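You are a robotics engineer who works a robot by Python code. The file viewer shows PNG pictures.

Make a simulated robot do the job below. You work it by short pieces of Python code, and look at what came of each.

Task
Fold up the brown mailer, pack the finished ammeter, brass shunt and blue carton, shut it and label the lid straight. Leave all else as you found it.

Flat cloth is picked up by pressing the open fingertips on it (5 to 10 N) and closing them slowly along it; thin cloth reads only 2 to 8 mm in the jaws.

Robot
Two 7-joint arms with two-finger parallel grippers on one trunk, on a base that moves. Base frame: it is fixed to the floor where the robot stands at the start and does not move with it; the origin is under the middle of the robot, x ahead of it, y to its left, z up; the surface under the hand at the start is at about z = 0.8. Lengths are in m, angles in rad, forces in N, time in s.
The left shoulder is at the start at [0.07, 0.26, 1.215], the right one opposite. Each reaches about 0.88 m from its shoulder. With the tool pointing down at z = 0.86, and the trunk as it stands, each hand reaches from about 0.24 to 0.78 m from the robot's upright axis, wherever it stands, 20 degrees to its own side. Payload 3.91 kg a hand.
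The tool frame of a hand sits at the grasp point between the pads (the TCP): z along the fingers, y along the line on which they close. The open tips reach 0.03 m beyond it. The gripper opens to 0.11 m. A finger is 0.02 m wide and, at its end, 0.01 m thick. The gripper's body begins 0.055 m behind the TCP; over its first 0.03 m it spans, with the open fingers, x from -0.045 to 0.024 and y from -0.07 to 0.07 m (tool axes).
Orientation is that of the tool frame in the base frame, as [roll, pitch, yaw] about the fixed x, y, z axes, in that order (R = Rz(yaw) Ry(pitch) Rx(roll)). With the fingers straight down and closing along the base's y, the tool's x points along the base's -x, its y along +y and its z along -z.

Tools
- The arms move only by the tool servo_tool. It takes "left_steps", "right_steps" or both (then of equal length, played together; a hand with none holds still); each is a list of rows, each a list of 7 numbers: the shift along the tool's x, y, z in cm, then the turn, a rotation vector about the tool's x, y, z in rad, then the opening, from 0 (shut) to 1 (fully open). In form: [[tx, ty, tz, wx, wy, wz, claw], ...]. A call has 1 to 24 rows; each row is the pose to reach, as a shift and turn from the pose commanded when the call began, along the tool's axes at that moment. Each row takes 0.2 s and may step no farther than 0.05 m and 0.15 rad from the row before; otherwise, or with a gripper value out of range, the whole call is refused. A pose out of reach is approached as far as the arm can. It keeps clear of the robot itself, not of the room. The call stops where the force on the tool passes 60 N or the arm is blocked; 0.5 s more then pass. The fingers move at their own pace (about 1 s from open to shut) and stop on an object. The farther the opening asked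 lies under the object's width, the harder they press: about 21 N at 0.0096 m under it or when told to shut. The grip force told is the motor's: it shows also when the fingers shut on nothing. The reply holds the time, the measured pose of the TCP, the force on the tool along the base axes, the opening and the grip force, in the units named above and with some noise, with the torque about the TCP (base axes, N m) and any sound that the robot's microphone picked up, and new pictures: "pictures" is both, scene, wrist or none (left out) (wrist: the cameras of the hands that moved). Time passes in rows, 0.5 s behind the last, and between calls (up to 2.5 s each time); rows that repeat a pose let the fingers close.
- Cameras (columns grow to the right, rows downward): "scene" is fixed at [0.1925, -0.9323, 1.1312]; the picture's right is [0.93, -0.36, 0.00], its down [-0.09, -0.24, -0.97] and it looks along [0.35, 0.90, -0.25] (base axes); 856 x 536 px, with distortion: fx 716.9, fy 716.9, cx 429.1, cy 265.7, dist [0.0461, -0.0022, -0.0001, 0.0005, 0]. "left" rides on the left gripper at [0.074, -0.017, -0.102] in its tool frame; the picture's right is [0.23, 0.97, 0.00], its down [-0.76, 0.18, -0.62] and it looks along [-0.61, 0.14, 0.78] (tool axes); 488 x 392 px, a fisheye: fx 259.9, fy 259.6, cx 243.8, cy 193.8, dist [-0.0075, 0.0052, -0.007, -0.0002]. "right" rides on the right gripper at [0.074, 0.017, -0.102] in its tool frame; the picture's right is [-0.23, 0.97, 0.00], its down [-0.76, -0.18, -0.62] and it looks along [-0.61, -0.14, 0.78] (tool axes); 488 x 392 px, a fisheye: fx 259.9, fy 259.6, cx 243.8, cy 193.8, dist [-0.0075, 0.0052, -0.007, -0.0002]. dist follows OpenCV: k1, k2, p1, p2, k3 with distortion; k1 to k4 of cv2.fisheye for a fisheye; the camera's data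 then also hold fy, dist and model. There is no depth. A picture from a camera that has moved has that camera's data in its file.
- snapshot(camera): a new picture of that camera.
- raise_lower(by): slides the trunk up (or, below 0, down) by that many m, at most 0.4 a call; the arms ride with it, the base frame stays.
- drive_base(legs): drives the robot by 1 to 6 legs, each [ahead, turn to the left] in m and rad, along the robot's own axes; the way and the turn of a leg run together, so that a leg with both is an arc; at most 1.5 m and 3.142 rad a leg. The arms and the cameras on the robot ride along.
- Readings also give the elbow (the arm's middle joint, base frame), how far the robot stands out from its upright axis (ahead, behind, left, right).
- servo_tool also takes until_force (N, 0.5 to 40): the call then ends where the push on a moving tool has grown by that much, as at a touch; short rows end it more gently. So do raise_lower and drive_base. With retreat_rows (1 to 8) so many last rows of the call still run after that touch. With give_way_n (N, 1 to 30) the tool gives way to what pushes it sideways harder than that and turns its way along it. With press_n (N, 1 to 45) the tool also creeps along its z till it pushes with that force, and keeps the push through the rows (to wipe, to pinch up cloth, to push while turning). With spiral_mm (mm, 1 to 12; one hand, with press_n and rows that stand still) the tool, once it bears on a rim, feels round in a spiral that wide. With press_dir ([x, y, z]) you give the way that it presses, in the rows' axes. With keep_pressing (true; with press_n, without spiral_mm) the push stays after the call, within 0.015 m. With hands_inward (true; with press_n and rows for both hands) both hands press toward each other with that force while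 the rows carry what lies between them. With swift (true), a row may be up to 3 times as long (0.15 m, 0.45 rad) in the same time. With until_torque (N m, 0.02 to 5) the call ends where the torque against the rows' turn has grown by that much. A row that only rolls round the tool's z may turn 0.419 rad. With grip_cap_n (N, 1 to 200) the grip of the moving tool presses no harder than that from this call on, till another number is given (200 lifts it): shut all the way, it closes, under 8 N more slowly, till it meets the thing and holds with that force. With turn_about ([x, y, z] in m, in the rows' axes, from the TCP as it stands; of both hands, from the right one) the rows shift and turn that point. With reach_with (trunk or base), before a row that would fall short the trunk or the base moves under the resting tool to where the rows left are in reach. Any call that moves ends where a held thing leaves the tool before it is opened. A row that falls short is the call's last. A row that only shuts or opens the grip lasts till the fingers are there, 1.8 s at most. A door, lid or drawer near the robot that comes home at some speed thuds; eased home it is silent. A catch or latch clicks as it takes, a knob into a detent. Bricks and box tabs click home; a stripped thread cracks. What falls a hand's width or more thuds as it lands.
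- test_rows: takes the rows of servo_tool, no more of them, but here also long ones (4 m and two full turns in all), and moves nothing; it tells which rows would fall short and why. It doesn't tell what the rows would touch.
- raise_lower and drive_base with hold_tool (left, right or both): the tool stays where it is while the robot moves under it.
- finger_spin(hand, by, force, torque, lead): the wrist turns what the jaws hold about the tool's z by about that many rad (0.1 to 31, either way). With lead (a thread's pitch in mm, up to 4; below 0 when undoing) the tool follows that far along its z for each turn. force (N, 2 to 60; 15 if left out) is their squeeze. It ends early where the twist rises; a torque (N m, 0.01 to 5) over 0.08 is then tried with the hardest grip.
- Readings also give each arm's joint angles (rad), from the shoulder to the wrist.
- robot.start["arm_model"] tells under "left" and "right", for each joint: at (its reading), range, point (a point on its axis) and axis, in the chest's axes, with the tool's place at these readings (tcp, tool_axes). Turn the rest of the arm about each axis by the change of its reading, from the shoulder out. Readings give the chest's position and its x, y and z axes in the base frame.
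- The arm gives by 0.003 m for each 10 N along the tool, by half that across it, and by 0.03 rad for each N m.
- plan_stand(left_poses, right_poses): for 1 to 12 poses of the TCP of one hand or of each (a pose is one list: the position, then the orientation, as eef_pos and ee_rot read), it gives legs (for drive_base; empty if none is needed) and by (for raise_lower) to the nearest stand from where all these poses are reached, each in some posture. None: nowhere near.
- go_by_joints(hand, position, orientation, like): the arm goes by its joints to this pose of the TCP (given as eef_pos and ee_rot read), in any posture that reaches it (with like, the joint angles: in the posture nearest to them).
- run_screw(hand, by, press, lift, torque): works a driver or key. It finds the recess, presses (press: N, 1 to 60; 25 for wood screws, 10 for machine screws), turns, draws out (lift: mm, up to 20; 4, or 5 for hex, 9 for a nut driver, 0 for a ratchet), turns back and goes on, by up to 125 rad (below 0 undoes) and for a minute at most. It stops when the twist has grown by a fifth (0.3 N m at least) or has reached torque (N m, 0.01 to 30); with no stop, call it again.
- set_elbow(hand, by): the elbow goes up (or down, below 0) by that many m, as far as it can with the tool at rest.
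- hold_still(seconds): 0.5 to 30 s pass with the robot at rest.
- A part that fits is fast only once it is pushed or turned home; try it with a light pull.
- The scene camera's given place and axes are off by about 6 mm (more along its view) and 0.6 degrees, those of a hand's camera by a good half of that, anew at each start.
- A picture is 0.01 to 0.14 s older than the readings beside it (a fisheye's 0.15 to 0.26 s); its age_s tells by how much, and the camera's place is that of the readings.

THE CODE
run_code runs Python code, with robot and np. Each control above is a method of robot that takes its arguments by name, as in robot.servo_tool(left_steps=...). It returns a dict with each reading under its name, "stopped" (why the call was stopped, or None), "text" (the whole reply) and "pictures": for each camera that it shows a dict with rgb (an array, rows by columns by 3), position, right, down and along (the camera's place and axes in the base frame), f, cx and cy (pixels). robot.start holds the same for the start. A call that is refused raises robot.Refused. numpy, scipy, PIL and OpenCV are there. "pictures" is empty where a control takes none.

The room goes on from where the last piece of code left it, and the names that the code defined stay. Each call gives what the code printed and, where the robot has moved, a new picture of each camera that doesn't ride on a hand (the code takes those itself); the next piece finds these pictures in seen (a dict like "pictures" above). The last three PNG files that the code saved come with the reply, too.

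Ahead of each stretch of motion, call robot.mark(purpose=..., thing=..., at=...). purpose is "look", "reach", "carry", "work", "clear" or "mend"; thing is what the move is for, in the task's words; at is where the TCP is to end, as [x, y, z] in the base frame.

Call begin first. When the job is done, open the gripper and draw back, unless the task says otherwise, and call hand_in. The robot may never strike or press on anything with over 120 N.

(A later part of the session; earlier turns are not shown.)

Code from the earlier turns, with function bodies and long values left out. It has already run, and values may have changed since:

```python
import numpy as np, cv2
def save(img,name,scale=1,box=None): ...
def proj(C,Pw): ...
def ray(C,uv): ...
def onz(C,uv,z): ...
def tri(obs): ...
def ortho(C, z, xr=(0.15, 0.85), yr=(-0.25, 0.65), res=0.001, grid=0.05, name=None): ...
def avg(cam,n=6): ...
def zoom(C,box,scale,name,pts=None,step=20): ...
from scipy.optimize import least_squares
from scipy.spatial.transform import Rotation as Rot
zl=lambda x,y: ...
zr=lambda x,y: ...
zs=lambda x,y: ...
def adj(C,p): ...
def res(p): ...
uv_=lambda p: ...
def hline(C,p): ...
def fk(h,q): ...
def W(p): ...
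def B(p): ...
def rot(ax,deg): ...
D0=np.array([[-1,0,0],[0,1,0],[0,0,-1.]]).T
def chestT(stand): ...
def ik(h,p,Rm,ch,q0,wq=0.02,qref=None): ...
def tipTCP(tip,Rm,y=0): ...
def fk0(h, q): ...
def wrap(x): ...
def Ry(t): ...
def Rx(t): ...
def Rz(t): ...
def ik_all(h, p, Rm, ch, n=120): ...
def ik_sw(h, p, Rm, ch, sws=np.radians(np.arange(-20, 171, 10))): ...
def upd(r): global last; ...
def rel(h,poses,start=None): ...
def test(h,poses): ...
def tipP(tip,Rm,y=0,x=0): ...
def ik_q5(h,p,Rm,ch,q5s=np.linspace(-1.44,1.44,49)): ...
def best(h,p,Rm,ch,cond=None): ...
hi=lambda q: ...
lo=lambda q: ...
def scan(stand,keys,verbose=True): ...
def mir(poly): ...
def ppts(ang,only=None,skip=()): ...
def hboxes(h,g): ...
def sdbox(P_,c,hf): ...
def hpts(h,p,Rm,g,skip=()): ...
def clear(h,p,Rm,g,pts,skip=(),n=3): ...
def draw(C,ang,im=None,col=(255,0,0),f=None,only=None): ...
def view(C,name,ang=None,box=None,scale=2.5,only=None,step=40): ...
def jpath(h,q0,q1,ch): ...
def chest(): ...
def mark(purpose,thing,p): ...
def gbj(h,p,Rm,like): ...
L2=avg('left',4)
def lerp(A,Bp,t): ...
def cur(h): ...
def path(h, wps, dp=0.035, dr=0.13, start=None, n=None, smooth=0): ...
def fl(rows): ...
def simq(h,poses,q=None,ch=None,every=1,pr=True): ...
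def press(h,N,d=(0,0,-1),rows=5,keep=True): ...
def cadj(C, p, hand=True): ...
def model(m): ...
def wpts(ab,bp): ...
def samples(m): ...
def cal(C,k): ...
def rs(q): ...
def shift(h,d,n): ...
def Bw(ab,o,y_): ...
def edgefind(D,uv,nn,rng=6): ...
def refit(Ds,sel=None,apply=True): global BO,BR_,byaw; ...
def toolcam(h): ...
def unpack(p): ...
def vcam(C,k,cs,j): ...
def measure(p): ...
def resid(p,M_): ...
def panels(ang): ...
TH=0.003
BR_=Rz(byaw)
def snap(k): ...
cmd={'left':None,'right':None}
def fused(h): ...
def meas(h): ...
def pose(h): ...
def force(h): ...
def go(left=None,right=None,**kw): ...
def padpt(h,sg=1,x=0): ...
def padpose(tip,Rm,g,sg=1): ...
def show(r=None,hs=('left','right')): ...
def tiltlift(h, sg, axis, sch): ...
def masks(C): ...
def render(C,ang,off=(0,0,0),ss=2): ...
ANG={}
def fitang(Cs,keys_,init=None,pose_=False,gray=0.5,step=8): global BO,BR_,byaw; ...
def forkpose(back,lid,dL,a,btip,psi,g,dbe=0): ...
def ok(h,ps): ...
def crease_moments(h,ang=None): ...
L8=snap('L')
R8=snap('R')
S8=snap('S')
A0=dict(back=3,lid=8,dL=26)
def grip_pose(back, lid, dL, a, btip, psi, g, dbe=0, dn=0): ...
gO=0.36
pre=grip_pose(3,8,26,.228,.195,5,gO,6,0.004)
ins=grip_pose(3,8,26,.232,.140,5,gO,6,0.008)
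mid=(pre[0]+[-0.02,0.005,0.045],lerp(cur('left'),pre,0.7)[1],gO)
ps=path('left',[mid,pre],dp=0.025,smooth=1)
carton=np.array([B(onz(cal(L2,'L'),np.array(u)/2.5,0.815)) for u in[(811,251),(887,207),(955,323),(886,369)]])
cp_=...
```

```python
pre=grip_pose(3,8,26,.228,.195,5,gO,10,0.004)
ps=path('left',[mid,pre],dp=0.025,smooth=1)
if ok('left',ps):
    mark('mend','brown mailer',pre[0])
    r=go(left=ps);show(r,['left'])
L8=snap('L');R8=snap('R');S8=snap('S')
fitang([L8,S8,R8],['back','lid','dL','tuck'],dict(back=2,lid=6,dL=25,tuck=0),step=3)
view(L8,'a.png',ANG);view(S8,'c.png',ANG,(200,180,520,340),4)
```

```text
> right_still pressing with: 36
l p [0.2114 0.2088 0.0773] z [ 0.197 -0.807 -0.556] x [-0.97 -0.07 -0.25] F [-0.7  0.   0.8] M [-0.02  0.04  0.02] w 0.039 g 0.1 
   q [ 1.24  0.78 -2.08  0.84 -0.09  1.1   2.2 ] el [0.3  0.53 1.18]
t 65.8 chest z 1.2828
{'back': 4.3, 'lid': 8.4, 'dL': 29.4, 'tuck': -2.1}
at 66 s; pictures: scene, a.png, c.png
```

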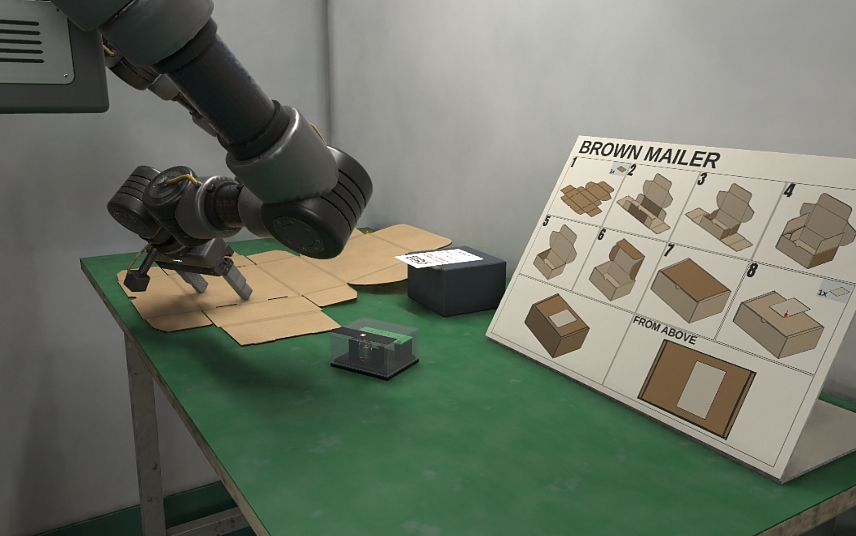

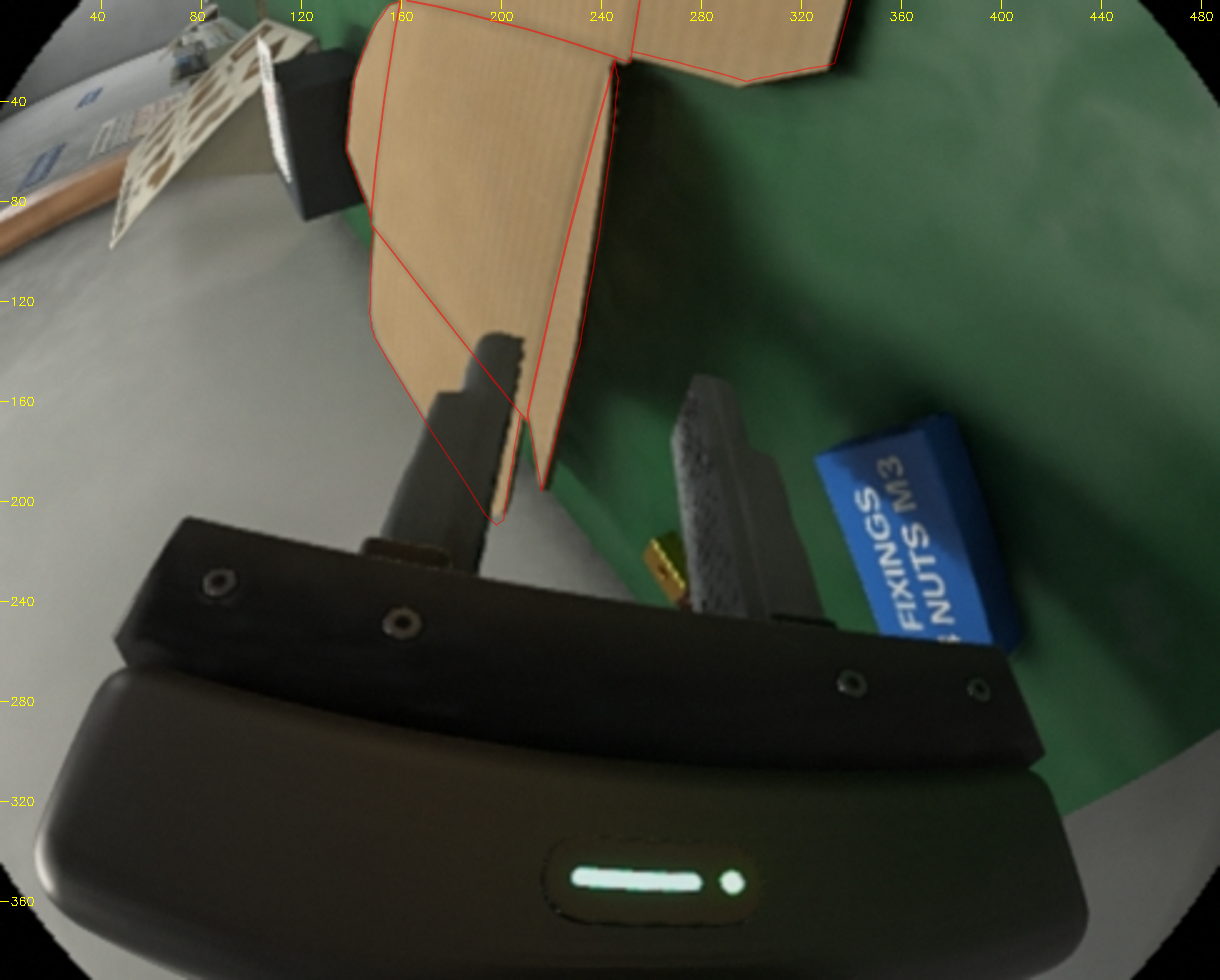

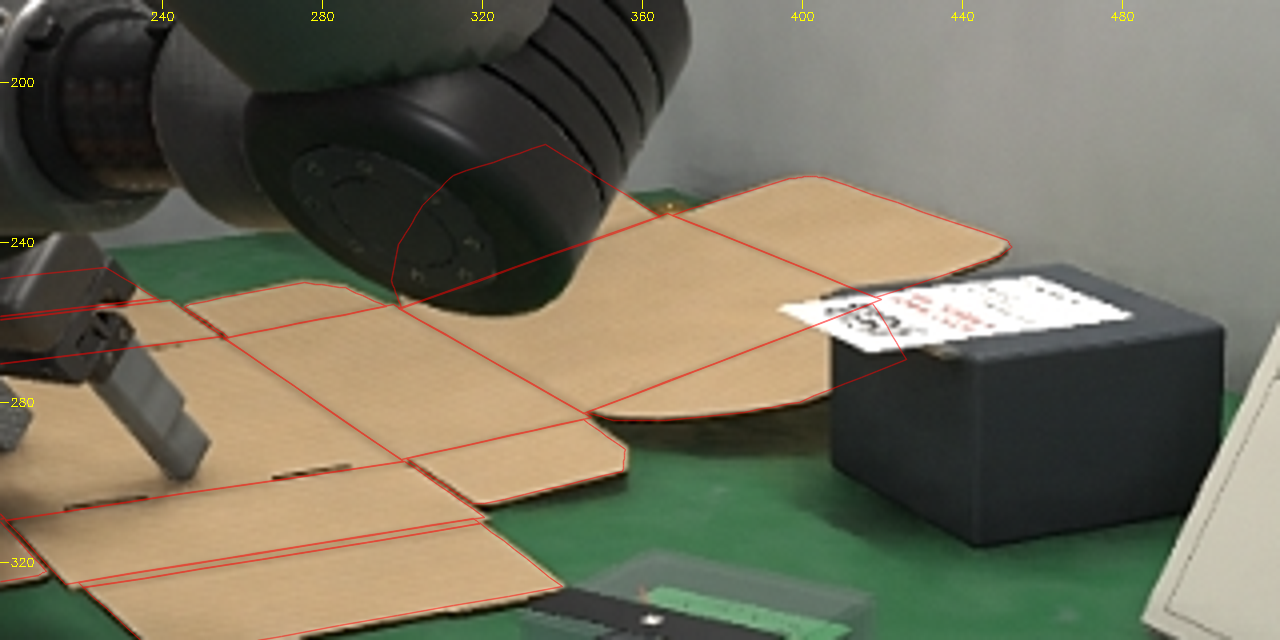

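```python
GA,GB,GP=0.236,0.134,3
ins=grip_pose(5.5,8.7,33,GA,GB,GP,gO);ins2=(ins[0],ins[1],0.0)
print(clear('left',*ins,ppts(ANG),n=2),clear('left',*ins,{'carton':cp_},n=1),hpts('left',*ins)[:,2].min().round(3))
ps=path('left',[ins],dp=0.018)+[ins2,ins2]
if ok('left',ps):
    mark('reach','brown mailer',ins[0])
    r=go(left=ps);show(r,['left'])
def gripped(keys=('back','lid','dL')):
    # fold angles and grip spot that best explain the measured hand pose
    p,Rm=meas('left')
    def f(x):
        q,Rq,_=grip_pose(x[0],x[1],x[2],x[3],x[4],x[5],0);return np.r_[(q-p)/0.001,Rot.from_matrix(Rq@Rm.T).as_rotvec()/0.02]
    return least_squares(f,[ANG['back'],ANG['lid'],ANG['dL'],GA,GB,GP],x_scale=[5,5,5,.005,.005,5]).x
L8=snap('L');S8=snap('S');fitang([L8,S8],['back','lid'],dict(dL=33),step=2);print(gripped().round(4),crease_moments('left'))
view(L8,'a.png',ANG)
```

```text
[(0.0105, 'fin+', 'dL'), (0.0113, 'tip+', 'dL')] [(0.0068, 'body', 'carton')] 0.015
  > right_still pressing with: 36
l p [0.2225 0.1565 0.0587] z [ 0.186 -0.835 -0.518] x [-0.96 -0.05 -0.27] F [-0.9  0.3  0.4] M [-0.03  0.06  0.11] w 0.0023 g 20.8 
   q [ 1.18  0.7  -2.01  0.83 -0.07  1.06  2.18] el [0.31 0.51 1.15]
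t 68.0 chest z 1.2828
{'back': 4.5, 'lid': 10.3, 'dL': 33, 'tuck': -2.1}
[ 5.5927  8.4081 33.2959  0.2346  0.1362  3.17  ] {'back': -0.051, 'lid': -0.012, 'dL': -0.016}
at 68 s; pictures: scene, a.png
```

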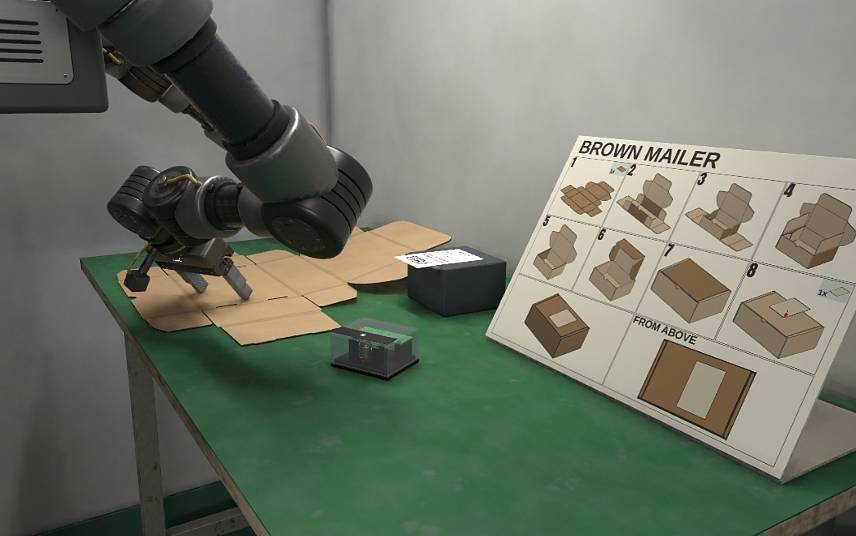

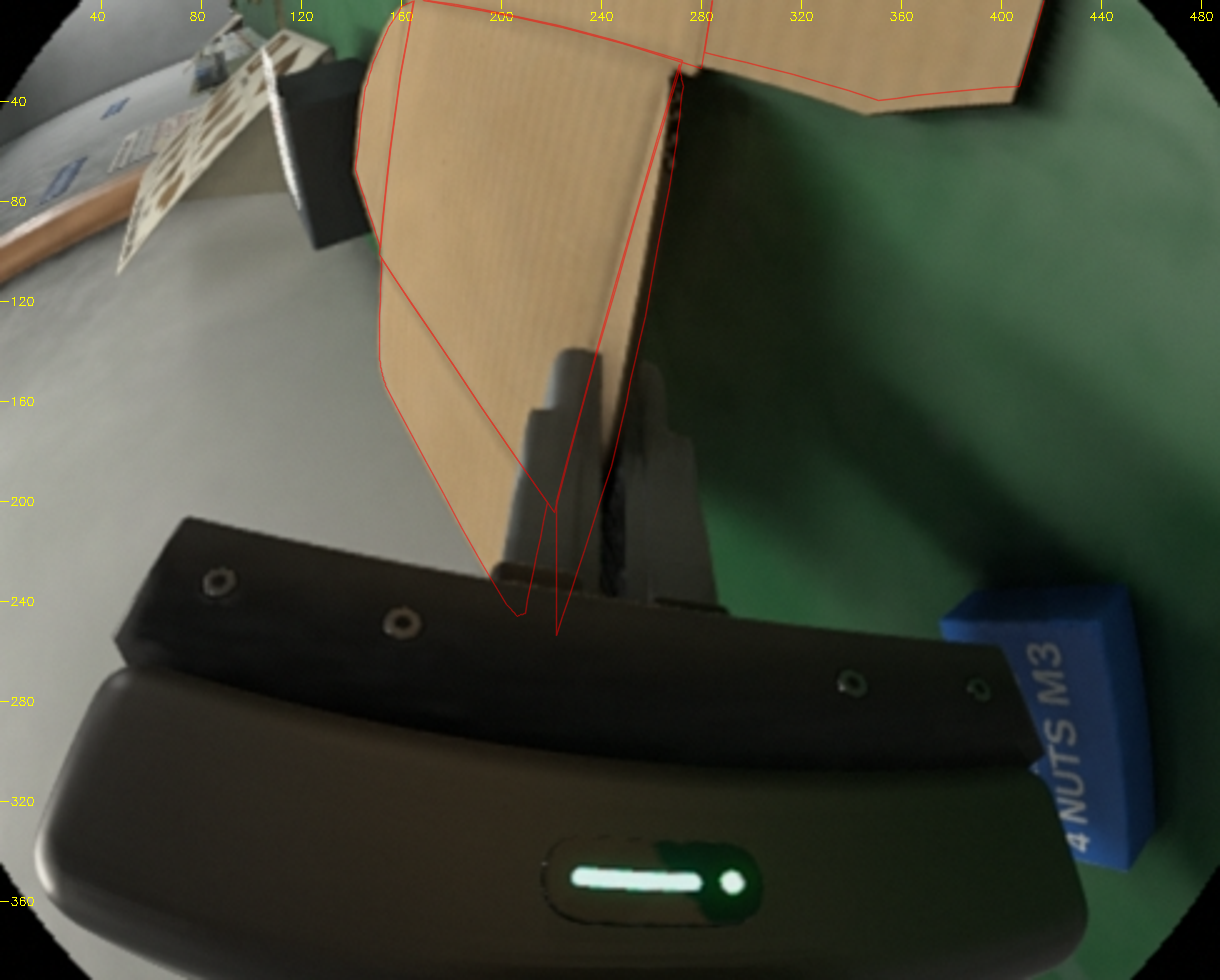

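```python
GA,GB,GP=0.2352,0.1352,3.1
state=np.array([5.6,8.5,33.2])
def swing(*targets,step=6.5,hold=2):
    global state
    ps=[];s=state.copy()
    for t in targets:
        t=np.array(t,float);n=int(np.ceil(max(np.hypot(t[0]+t[1]-s[0]-s[1],t[2]-s[2]),abs(t[0]-s[0]))/step))
        ps+=[grip_pose(*(s+(t-s)*(k+1)/n),GA,GB,GP,0) for k in range(n)];s=t
    low=min(hpts('left',*p_)[:,2].min() for p_ in ps)
    if low<0.008 or not ok('left',ps): print('not run',low);return
    mark('work','brown mailer',ps[-1][0])
    r=go(left=ps+[ps[-1]]*hold);state=s;show(r)
    ANG.update(back=s[0],lid=s[1],dL=s[2]);print('low',low.round(3),crease_moments('left'));return r
cmd['left']=(W(grip_pose(*state,GA,GB,GP,0)[0]),BR_@grip_pose(*state,GA,GB,GP,0)[1])
r=swing((62,8,30))
L8=snap('L');S8=snap('S');fitang([L8,S8],['back','lid'],step=2);view(L8,'a.png',ANG)
```

```text
> right_still pressing with: 36
l p [0.1145 0.1583 0.1532] z [ 0.49  -0.864 -0.115] x [-0.32 -0.05 -0.95] F [ 1.2  0.7 -5.9] M [-0.14 -0.09  0.23] w 0.0023 g 21.4 
   q [ 1.07  1.14 -2.02  1.54  0.59  0.72  1.53] el [0.17 0.61 1.19]
r p [-0.0434 -0.0693  0.0317] z [ 0.543  0.375 -0.751] x [-0.62 -0.43 -0.66] F [ 1.  -4.2 38.3] M [ 0.08 -0.46 -0.18] w 0.0767 g 0.0 
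   q [ 0.77 -0.01 -1.91  1.83  0.04 -1.49  1.48] el [ 0.34 -0.2   1.01]
t 70.3 chest z 1.285
low 0.036 {'back': 0.319, 'lid': -0.002, 'dL': 0.013}
{'back': 60.9, 'lid': 9.3, 'dL': np.float64(30.0), 'tuck': -2.1}
at 70 s; pictures: scene, a.png
```

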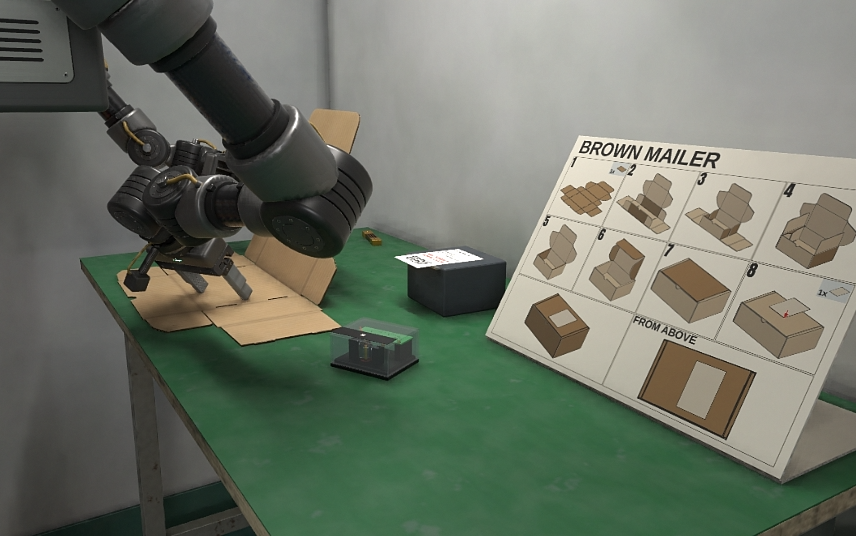

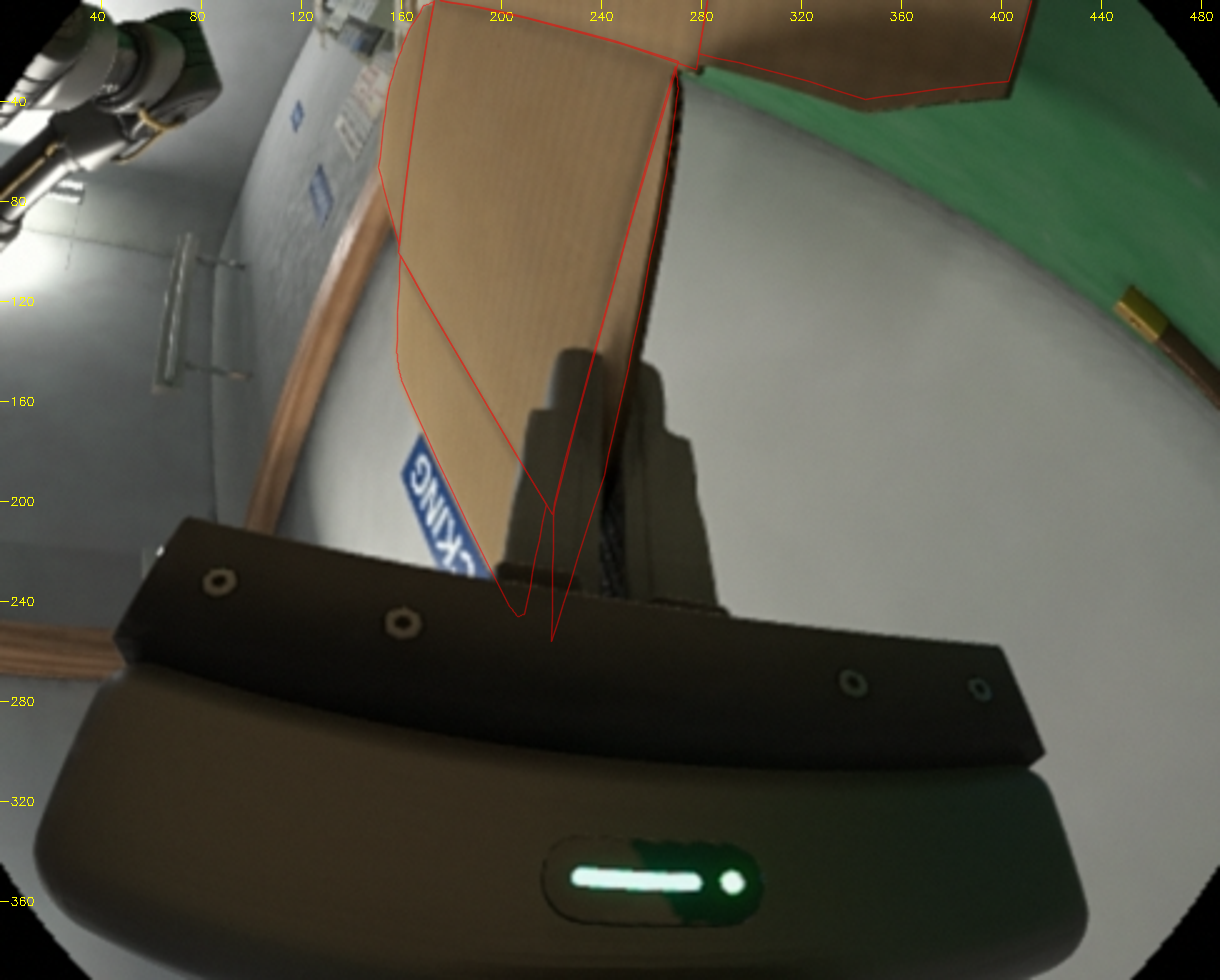

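```python
r=swing((110,7,15))
if r and not r['stopped']:
    r=swing((84,-10,8),step=5)
    L8=snap('L');S8=snap('S');R8=snap('R');fitang([L8,S8,R8],['back','lid'],step=2);view(L8,'a.png',ANG);view(R8,'b.png',ANG);print(crease_moments('left'))
```

```text
> right_still pressing with: 36
l p [0.0029 0.1652 0.1394] z [ 0.199 -0.965  0.169] x [ 0.47 -0.06 -0.88] F [ 2.2  7.7 -1.9] M [-0.22 -0.08  0.12] w 0.0023 g 20.8 
   q [ 0.65  1.05 -1.79  1.28  1.2   1.26  1.14] el [0.14 0.59 1.11]
r p [-0.0443 -0.069   0.0315] z [ 0.54   0.38  -0.751] x [-0.61 -0.43 -0.66] F [ 1.9 -5.3 38.1] M [ 0.1  -0.47  0.03] w 0.0767 g 0.0 
   q [ 0.77 -0.   -1.91  1.84  0.04 -1.48  1.48] el [ 0.34 -0.2   1.01]
t 72.4 chest z 1.2849
low 0.011 {'back': 0.089, 'lid': -0.03, 'dL': -0.034}
  > right_still pressing with: 36
l p [0.0987 0.167  0.1568] z [ 0.152 -0.988  0.017] x [-0.25 -0.06 -0.97] F [ 2.8  3.6 -4.2] M [-0.15 -0.35  0.32] w 0.0025 g 21.0 
   q [ 0.91  1.01 -1.78  1.21  0.67  1.3   1.65] el [0.2  0.58 1.14]
r p [-0.0441 -0.0692  0.0313] z [ 0.539  0.379 -0.752] x [-0.61 -0.43 -0.66] F [ 1.9 -5.  37.8] M [ 0.17 -0.39  0.04] w 0.0767 g 0.1 
   q [ 0.77 -0.   -1.91  1.84  0.04 -1.48  1.48] el [ 0.34 -0.2   1.  ]
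t 74.7 chest z 1.2849
low 0.018 {'back': 0.18, 'lid': -0.09, 'dL': -0.006}
{'back': 80.1, 'lid': -3.7, 'dL': np.float64(8.0), 'tuck': -2.1}
{'back': 0.18, 'lid': -0.112, 'dL': -0.015}
at 75 s; pictures: scene, a.png, b.png
```

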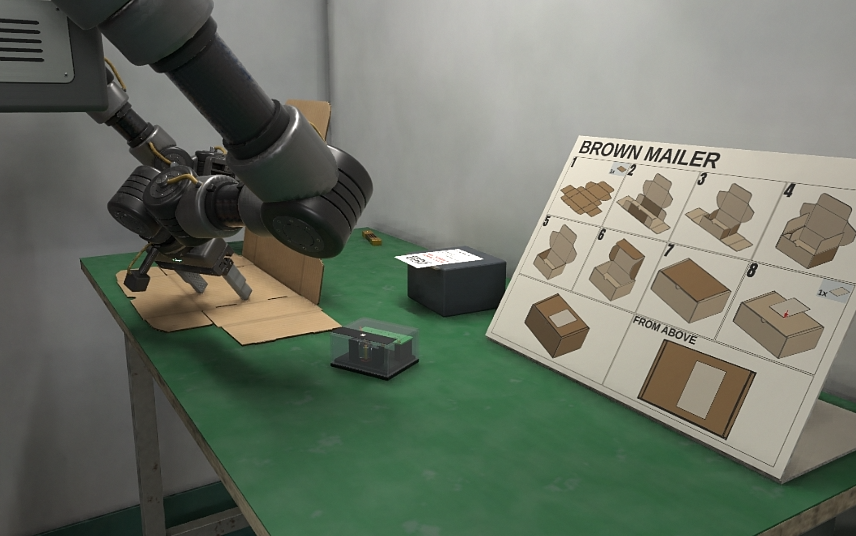

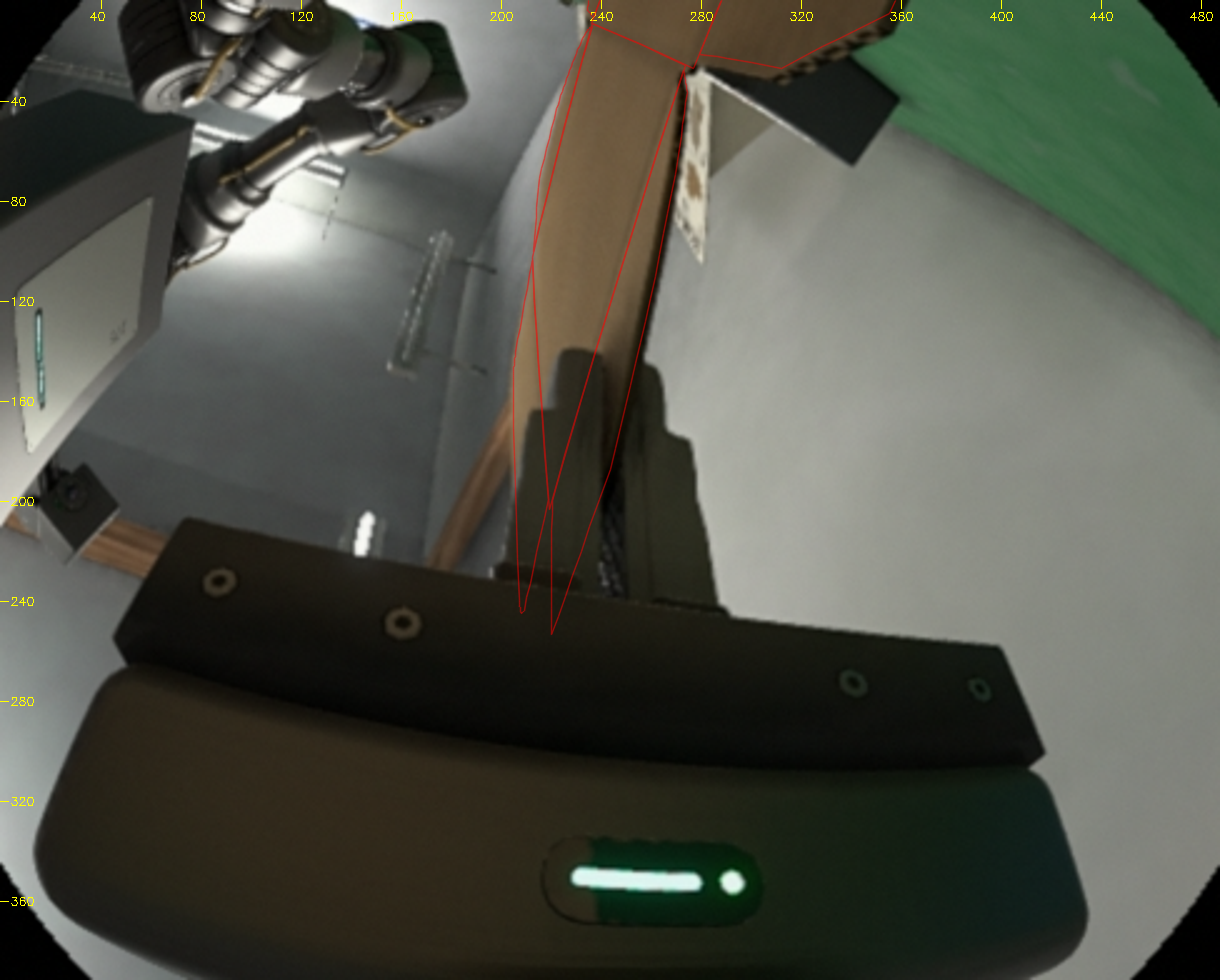

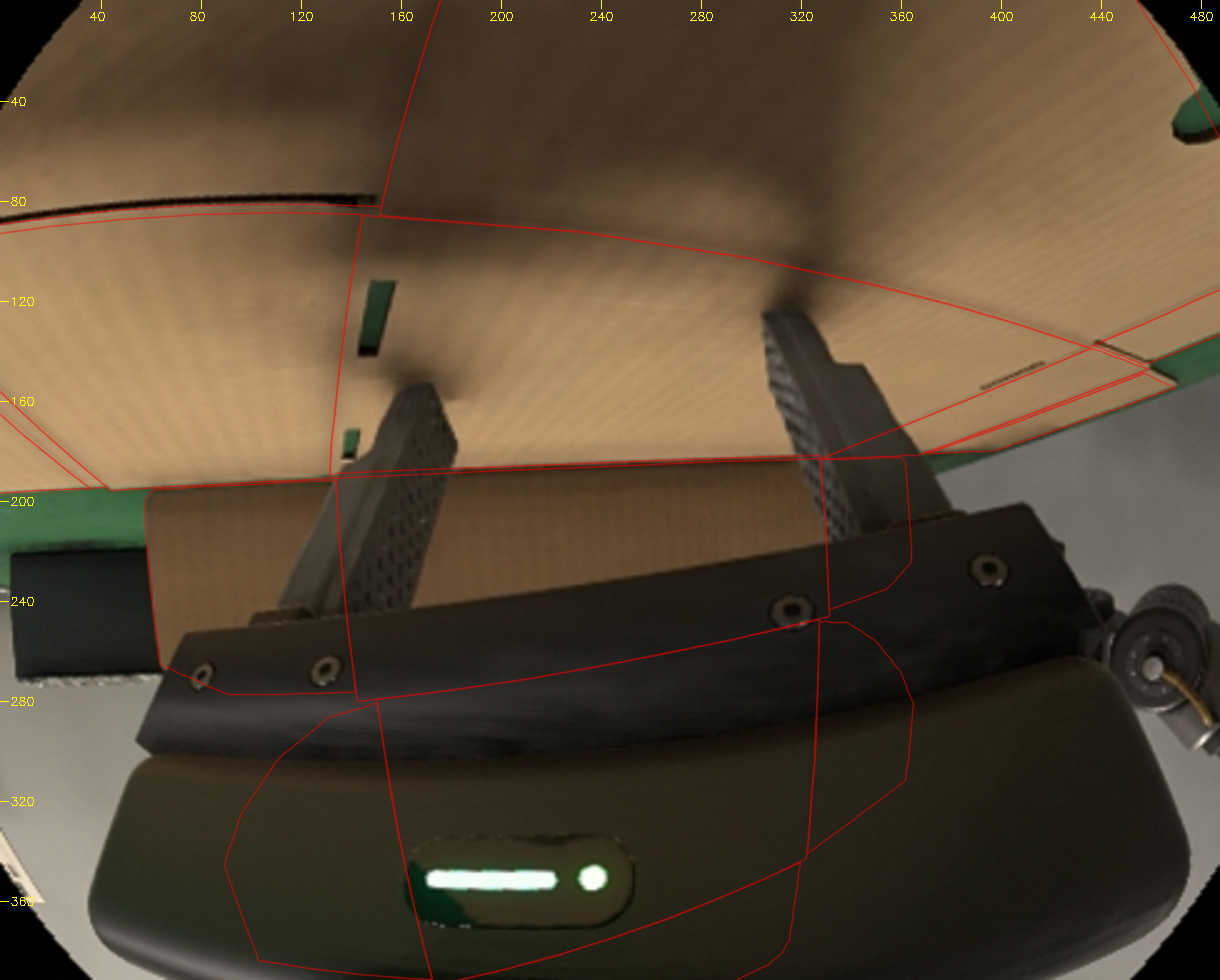

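```python
pr0=(*meas('right'),0.7)
for s in[(100,-28,5),(120,-45,0),(138,-52,-5),(138,-52,-15),(145,-58,-10),(115,-45,-20),(92,-22,3)]:
    pts=ppts(dict(back=s[0],lid=s[1],dL=s[2]));g_=grip_pose(*s,GA,GB,GP,0)
    print(s,clear('right',*pr0,{k:pts[k] for k in('back','lid','dR','eBR','tuck')},n=1),clear('left',*g_,{k:pts[k] for k in('eBL','oL','iL')},n=1),hpts('left',*g_)[:,2].min().round(3))
ps=[grip_pose(*s,GA,GB,GP,0) for s in[(100,-28,5),(120,-45,0),(138,-52,-5),(138,-52,-15),(115,-45,-20),(92,-22,3)]]
_=simq('left',ps);print(ok('left',ps))
```

```text
(100, -28, 5) [(0.0662, 'tip-', 'back')] [(0.0527, 'cam', 'iL')] 0.056
(120, -45, 0) [(0.052, 'fin-', 'back')] [(0.0373, 'cam', 'iL')] 0.04
(138, -52, -5) [(0.0267, 'fin-', 'back')] [(0.0186, 'cam', 'iL')] 0.021
(138, -52, -15) [(0.0267, 'fin-', 'back')] [(0.0163, 'cam', 'iL')] 0.019
(145, -58, -10) [(0.017, 'fin-', 'back')] [(0.01, 'cam', 'iL')] 0.013
(115, -45, -20) [(0.0571, 'tip-', 'back')] [(0.0249, 'cam', 'iL')] 0.023
(92, -22, 3) [(0.0691, 'tip-', 'back')] [(0.0527, 'cam', 'iL')] 0.056
   0 e0.000 [ 0.9   1.03 -1.79  1.23  0.66  1.34  1.67] el [0.19 0.59 1.14]
   1 e0.000 [ 0.84  1.01 -1.76  1.2   0.7   1.45  1.63] el [0.19 0.58 1.13]
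   2 e0.000 [ 0.8   0.99 -1.78  1.16  0.8   1.55  1.49] el [0.19 0.58 1.12]
   3 e0.000 [ 0.82  0.89 -1.69  1.02  0.69  1.78  1.49] el [0.21 0.55 1.1 ]
   4 e0.000 [ 0.88  0.74 -1.61  0.76  0.25  1.97  1.47] el [0.26 0.51 1.09]
   5 e0.000 [ 0.88  1.   -1.64  1.18  0.34  1.41  1.51] el [0.2  0.58 1.14]
True
at 75 s; pictures: scene
```

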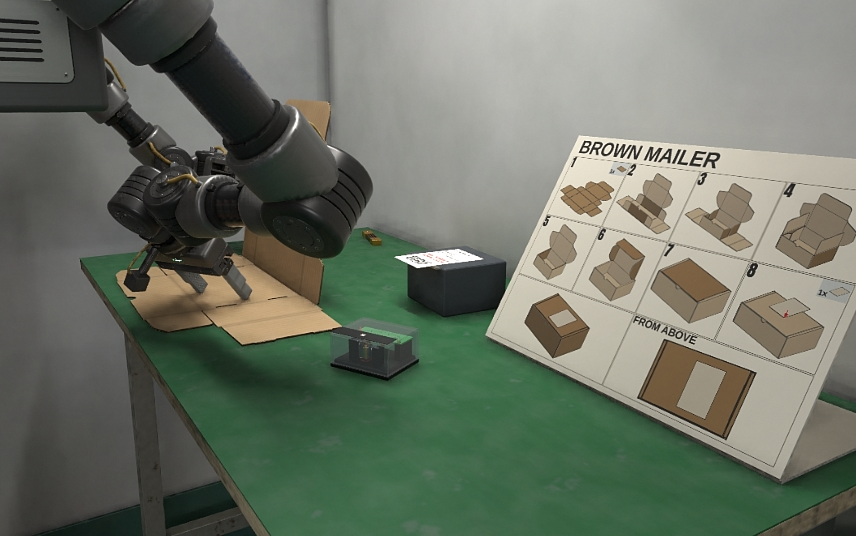

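```python
r=swing((94,-28,6),step=4,hold=1)
L8=snap('L');S8=snap('S');R8=snap('R');fitang([L8,S8,R8],['back','lid'],step=2);view(L8,'a.png',ANG)
if r and not r['stopped'] and ANG['lid']<-18 and np.linalg.norm(force('left'))<25:
    r=swing((120,-45,0),(136,-52,-8),step=6,hold=1)
    L8=snap('L');S8=snap('S');R8=snap('R');fitang([L8,S8,R8],['back','lid'],step=2);view(L8,'b.png',ANG);view(R8,'c.png',ANG)
```

```text
> right_still pressing with: 36
l p [0.0974 0.1677 0.156 ] z [ 0.12  -0.993  0.012] x [-0.39 -0.06 -0.92] F [4.9 6.4 2.3] M [-0.23 -0.48  0.41] w 0.0034 g 21.4 
   q [ 0.91  1.01 -1.76  1.2   0.59  1.33  1.74] el [0.2  0.58 1.14]
r p [-0.0443 -0.0687  0.0311] z [ 0.539  0.38  -0.751] x [-0.61 -0.43 -0.66] F [ 1.7 -4.3 37.5] M [ 0.08 -0.45  0.03] w 0.0767 g 0.1 
   q [ 0.77 -0.   -1.91  1.84  0.04 -1.48  1.48] el [ 0.34 -0.2   1.  ]
t 75.8 chest z 1.285
low 0.059 {'back': 0.236, 'lid': -0.185, 'dL': -0.03}
{'back': 85.9, 'lid': -13.7, 'dL': np.float64(6.0), 'tuck': -2.1}
at 76 s; pictures: scene, a.png
```

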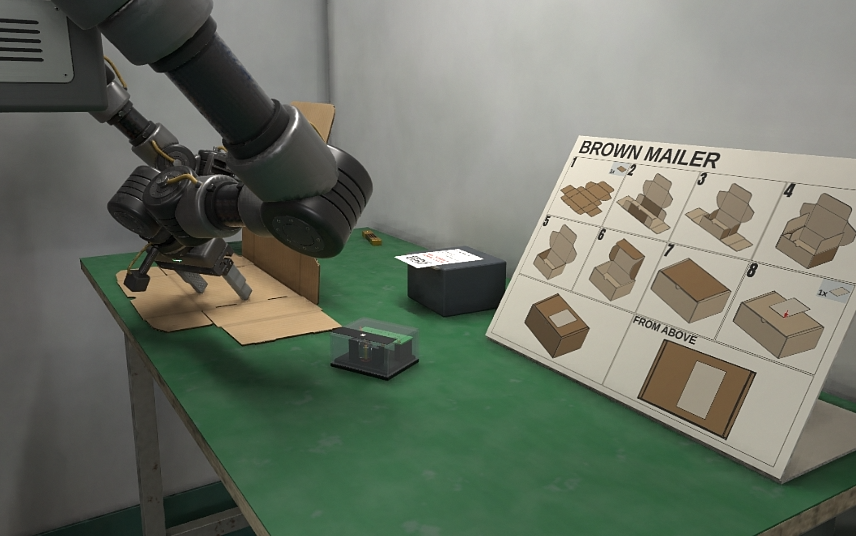

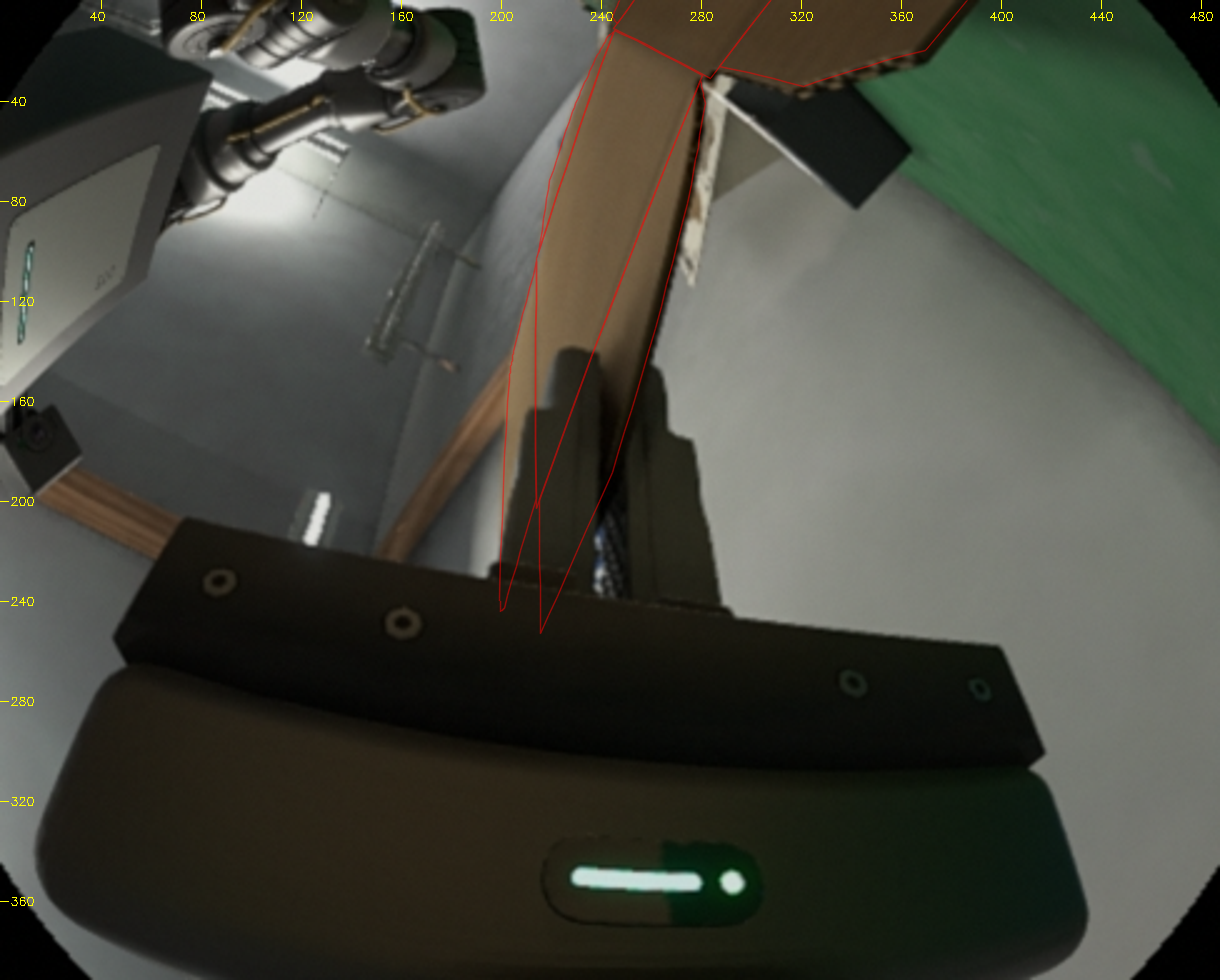

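```python
def swing(*targets,step=6.5,hold=2,**kw):
    global state
    ps=[];s=state.copy()
    for t in targets:
        t=np.array(t,float);n=int(np.ceil(max(np.hypot(t[0]+t[1]-s[0]-s[1],t[2]-s[2]),abs(t[0]-s[0]))/step))
        ps+=[grip_pose(*(s+(t-s)*(k+1)/n),GA,GB,GP,0) for k in range(n)];s=t
    low=min(hpts('left',*p_)[:,2].min() for p_ in ps)
    if low<0.008 or not ok('left',ps): print('not run',low);return
    mark('work','brown mailer',ps[-1][0])
    r=go(left=ps+[ps[-1]]*hold,**kw);state=s;show(r)
    ANG.update(back=s[0],lid=s[1],dL=s[2]);print('low',low.round(3),crease_moments('left'));return r
r=swing((108,-42,3),step=4,hold=1,until_force=22)
L8=snap('L');S8=snap('S');R8=snap('R');fitang([L8,S8,R8],['back','lid'],step=4);view(L8,'a.png',ANG);print(crease_moments('left'))
```

```text
> right_still pressing with: 36
l p [0.0806 0.1677 0.1521] z [ 0.068 -0.997  0.023] x [-0.39 -0.05 -0.92] F [4.4 7.9 8.2] M [ 0.11 -0.4   0.1 ] w 0.0027 g 21.3 
   q [ 0.89  1.01 -1.75  1.2   0.59  1.4   1.73] el [0.2  0.59 1.14]
r p [-0.0443 -0.0686  0.0309] z [ 0.541  0.38  -0.75 ] x [-0.61 -0.43 -0.66] F [ 1.9 -4.2 36.2] M [ 0.12 -0.46  0.03] w 0.0767 g 0.2 
   q [ 0.77 -0.   -1.91  1.84  0.04 -1.48  1.48] el [ 0.34 -0.2   1.  ]
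t 77.1 chest z 1.2837
low 0.053 {'back': 0.225, 'lid': -0.33, 'dL': -0.078}
{'back': 101.8, 'lid': -31.4, 'dL': np.float64(3.0), 'tuck': -2.1}
{'back': 0.225, 'lid': -0.269, 'dL': -0.018}
at 77 s; pictures: scene, a.png
```

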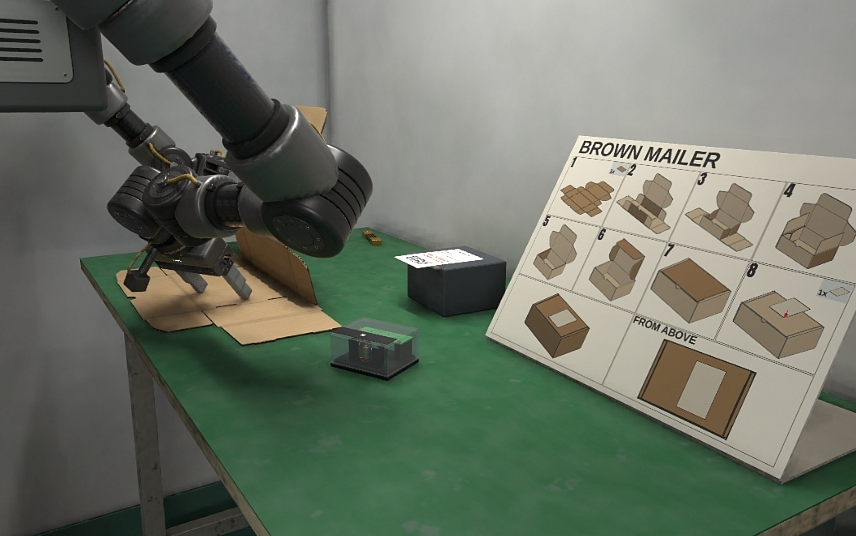

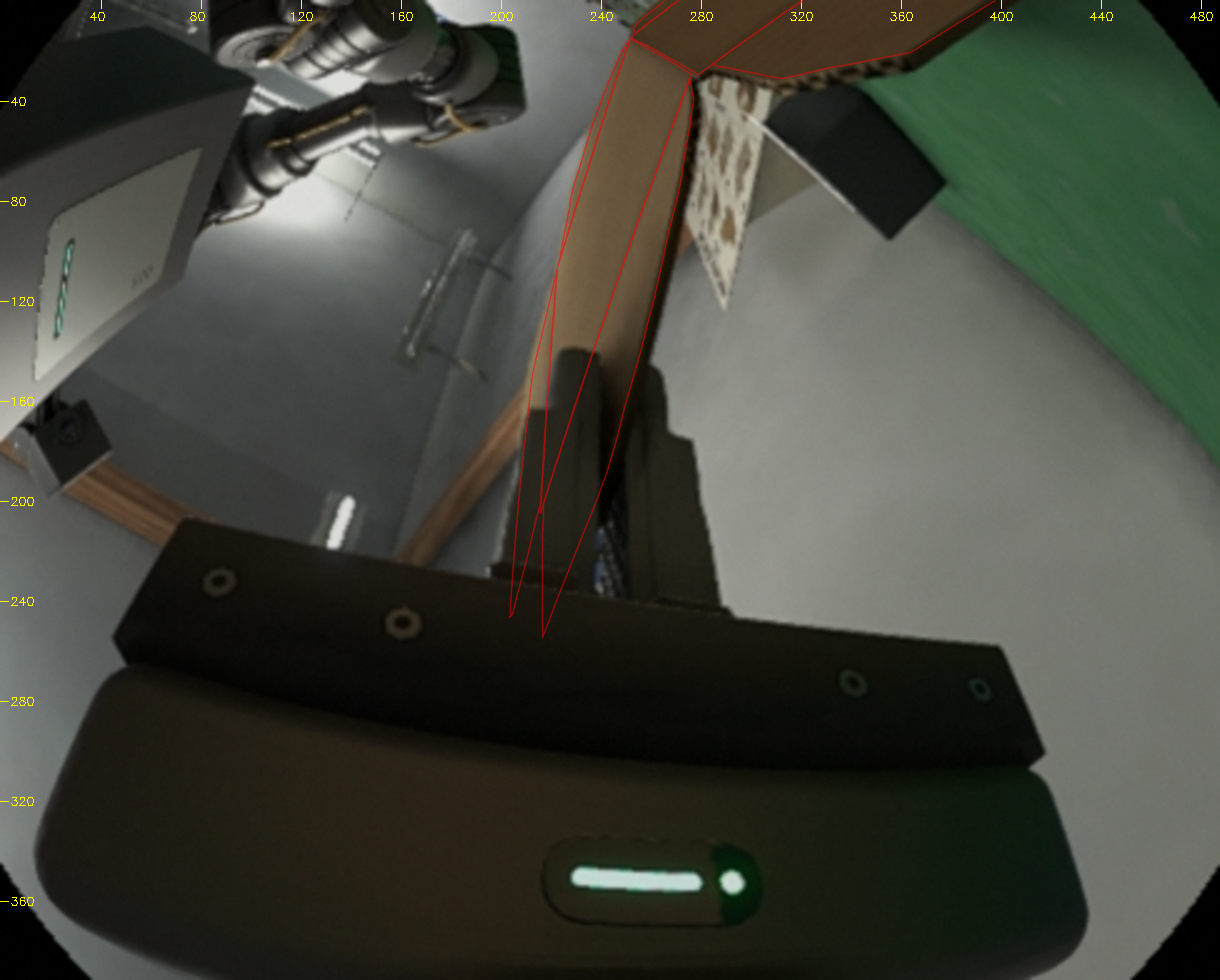

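```python
r=swing((125,-53,-2),(143,-60,-12),step=6,hold=1,until_force=25)
L8=snap('L');S8=snap('S');R8=snap('R');fitang([L8,S8,R8],['back','lid'],step=4);view(L8,'a.png',ANG);view(R8,'b.png',ANG);print(crease_moments('left'))
```

```text
> right_still pressing with: 36
l p [0.0309 0.1661 0.1234] z [-0.206 -0.975  0.083] x [-0.14 -0.05 -0.99] F [ 2.9 12.6  9.7] M [-0.06 -0.2  -0.03] w 0.0026 g 20.9 
   q [ 0.75  0.9  -1.63  1.02  0.76  1.76  1.61] el [0.2  0.56 1.09]
r p [-0.0441 -0.0688  0.031 ] z [ 0.541  0.379 -0.75 ] x [-0.61 -0.43 -0.66] F [ 2.8 -5.7 37.8] M [ 0.12 -0.39  0.02] w 0.0767 g 0.1 
   q [ 0.77 -0.   -1.9   1.84  0.04 -1.48  1.48] el [ 0.34 -0.2   1.  ]
t 80.1 chest z 1.2822
low 0.013 {'back': 0.604, 'lid': -0.185, 'dL': 0.0}
{'back': 142.2, 'lid': -56.1, 'dL': np.float64(-12.0), 'tuck': -2.1}
{'back': 0.604, 'lid': -0.181, 'dL': -0.013}
at 80 s; pictures: scene, a.png, b.png
```

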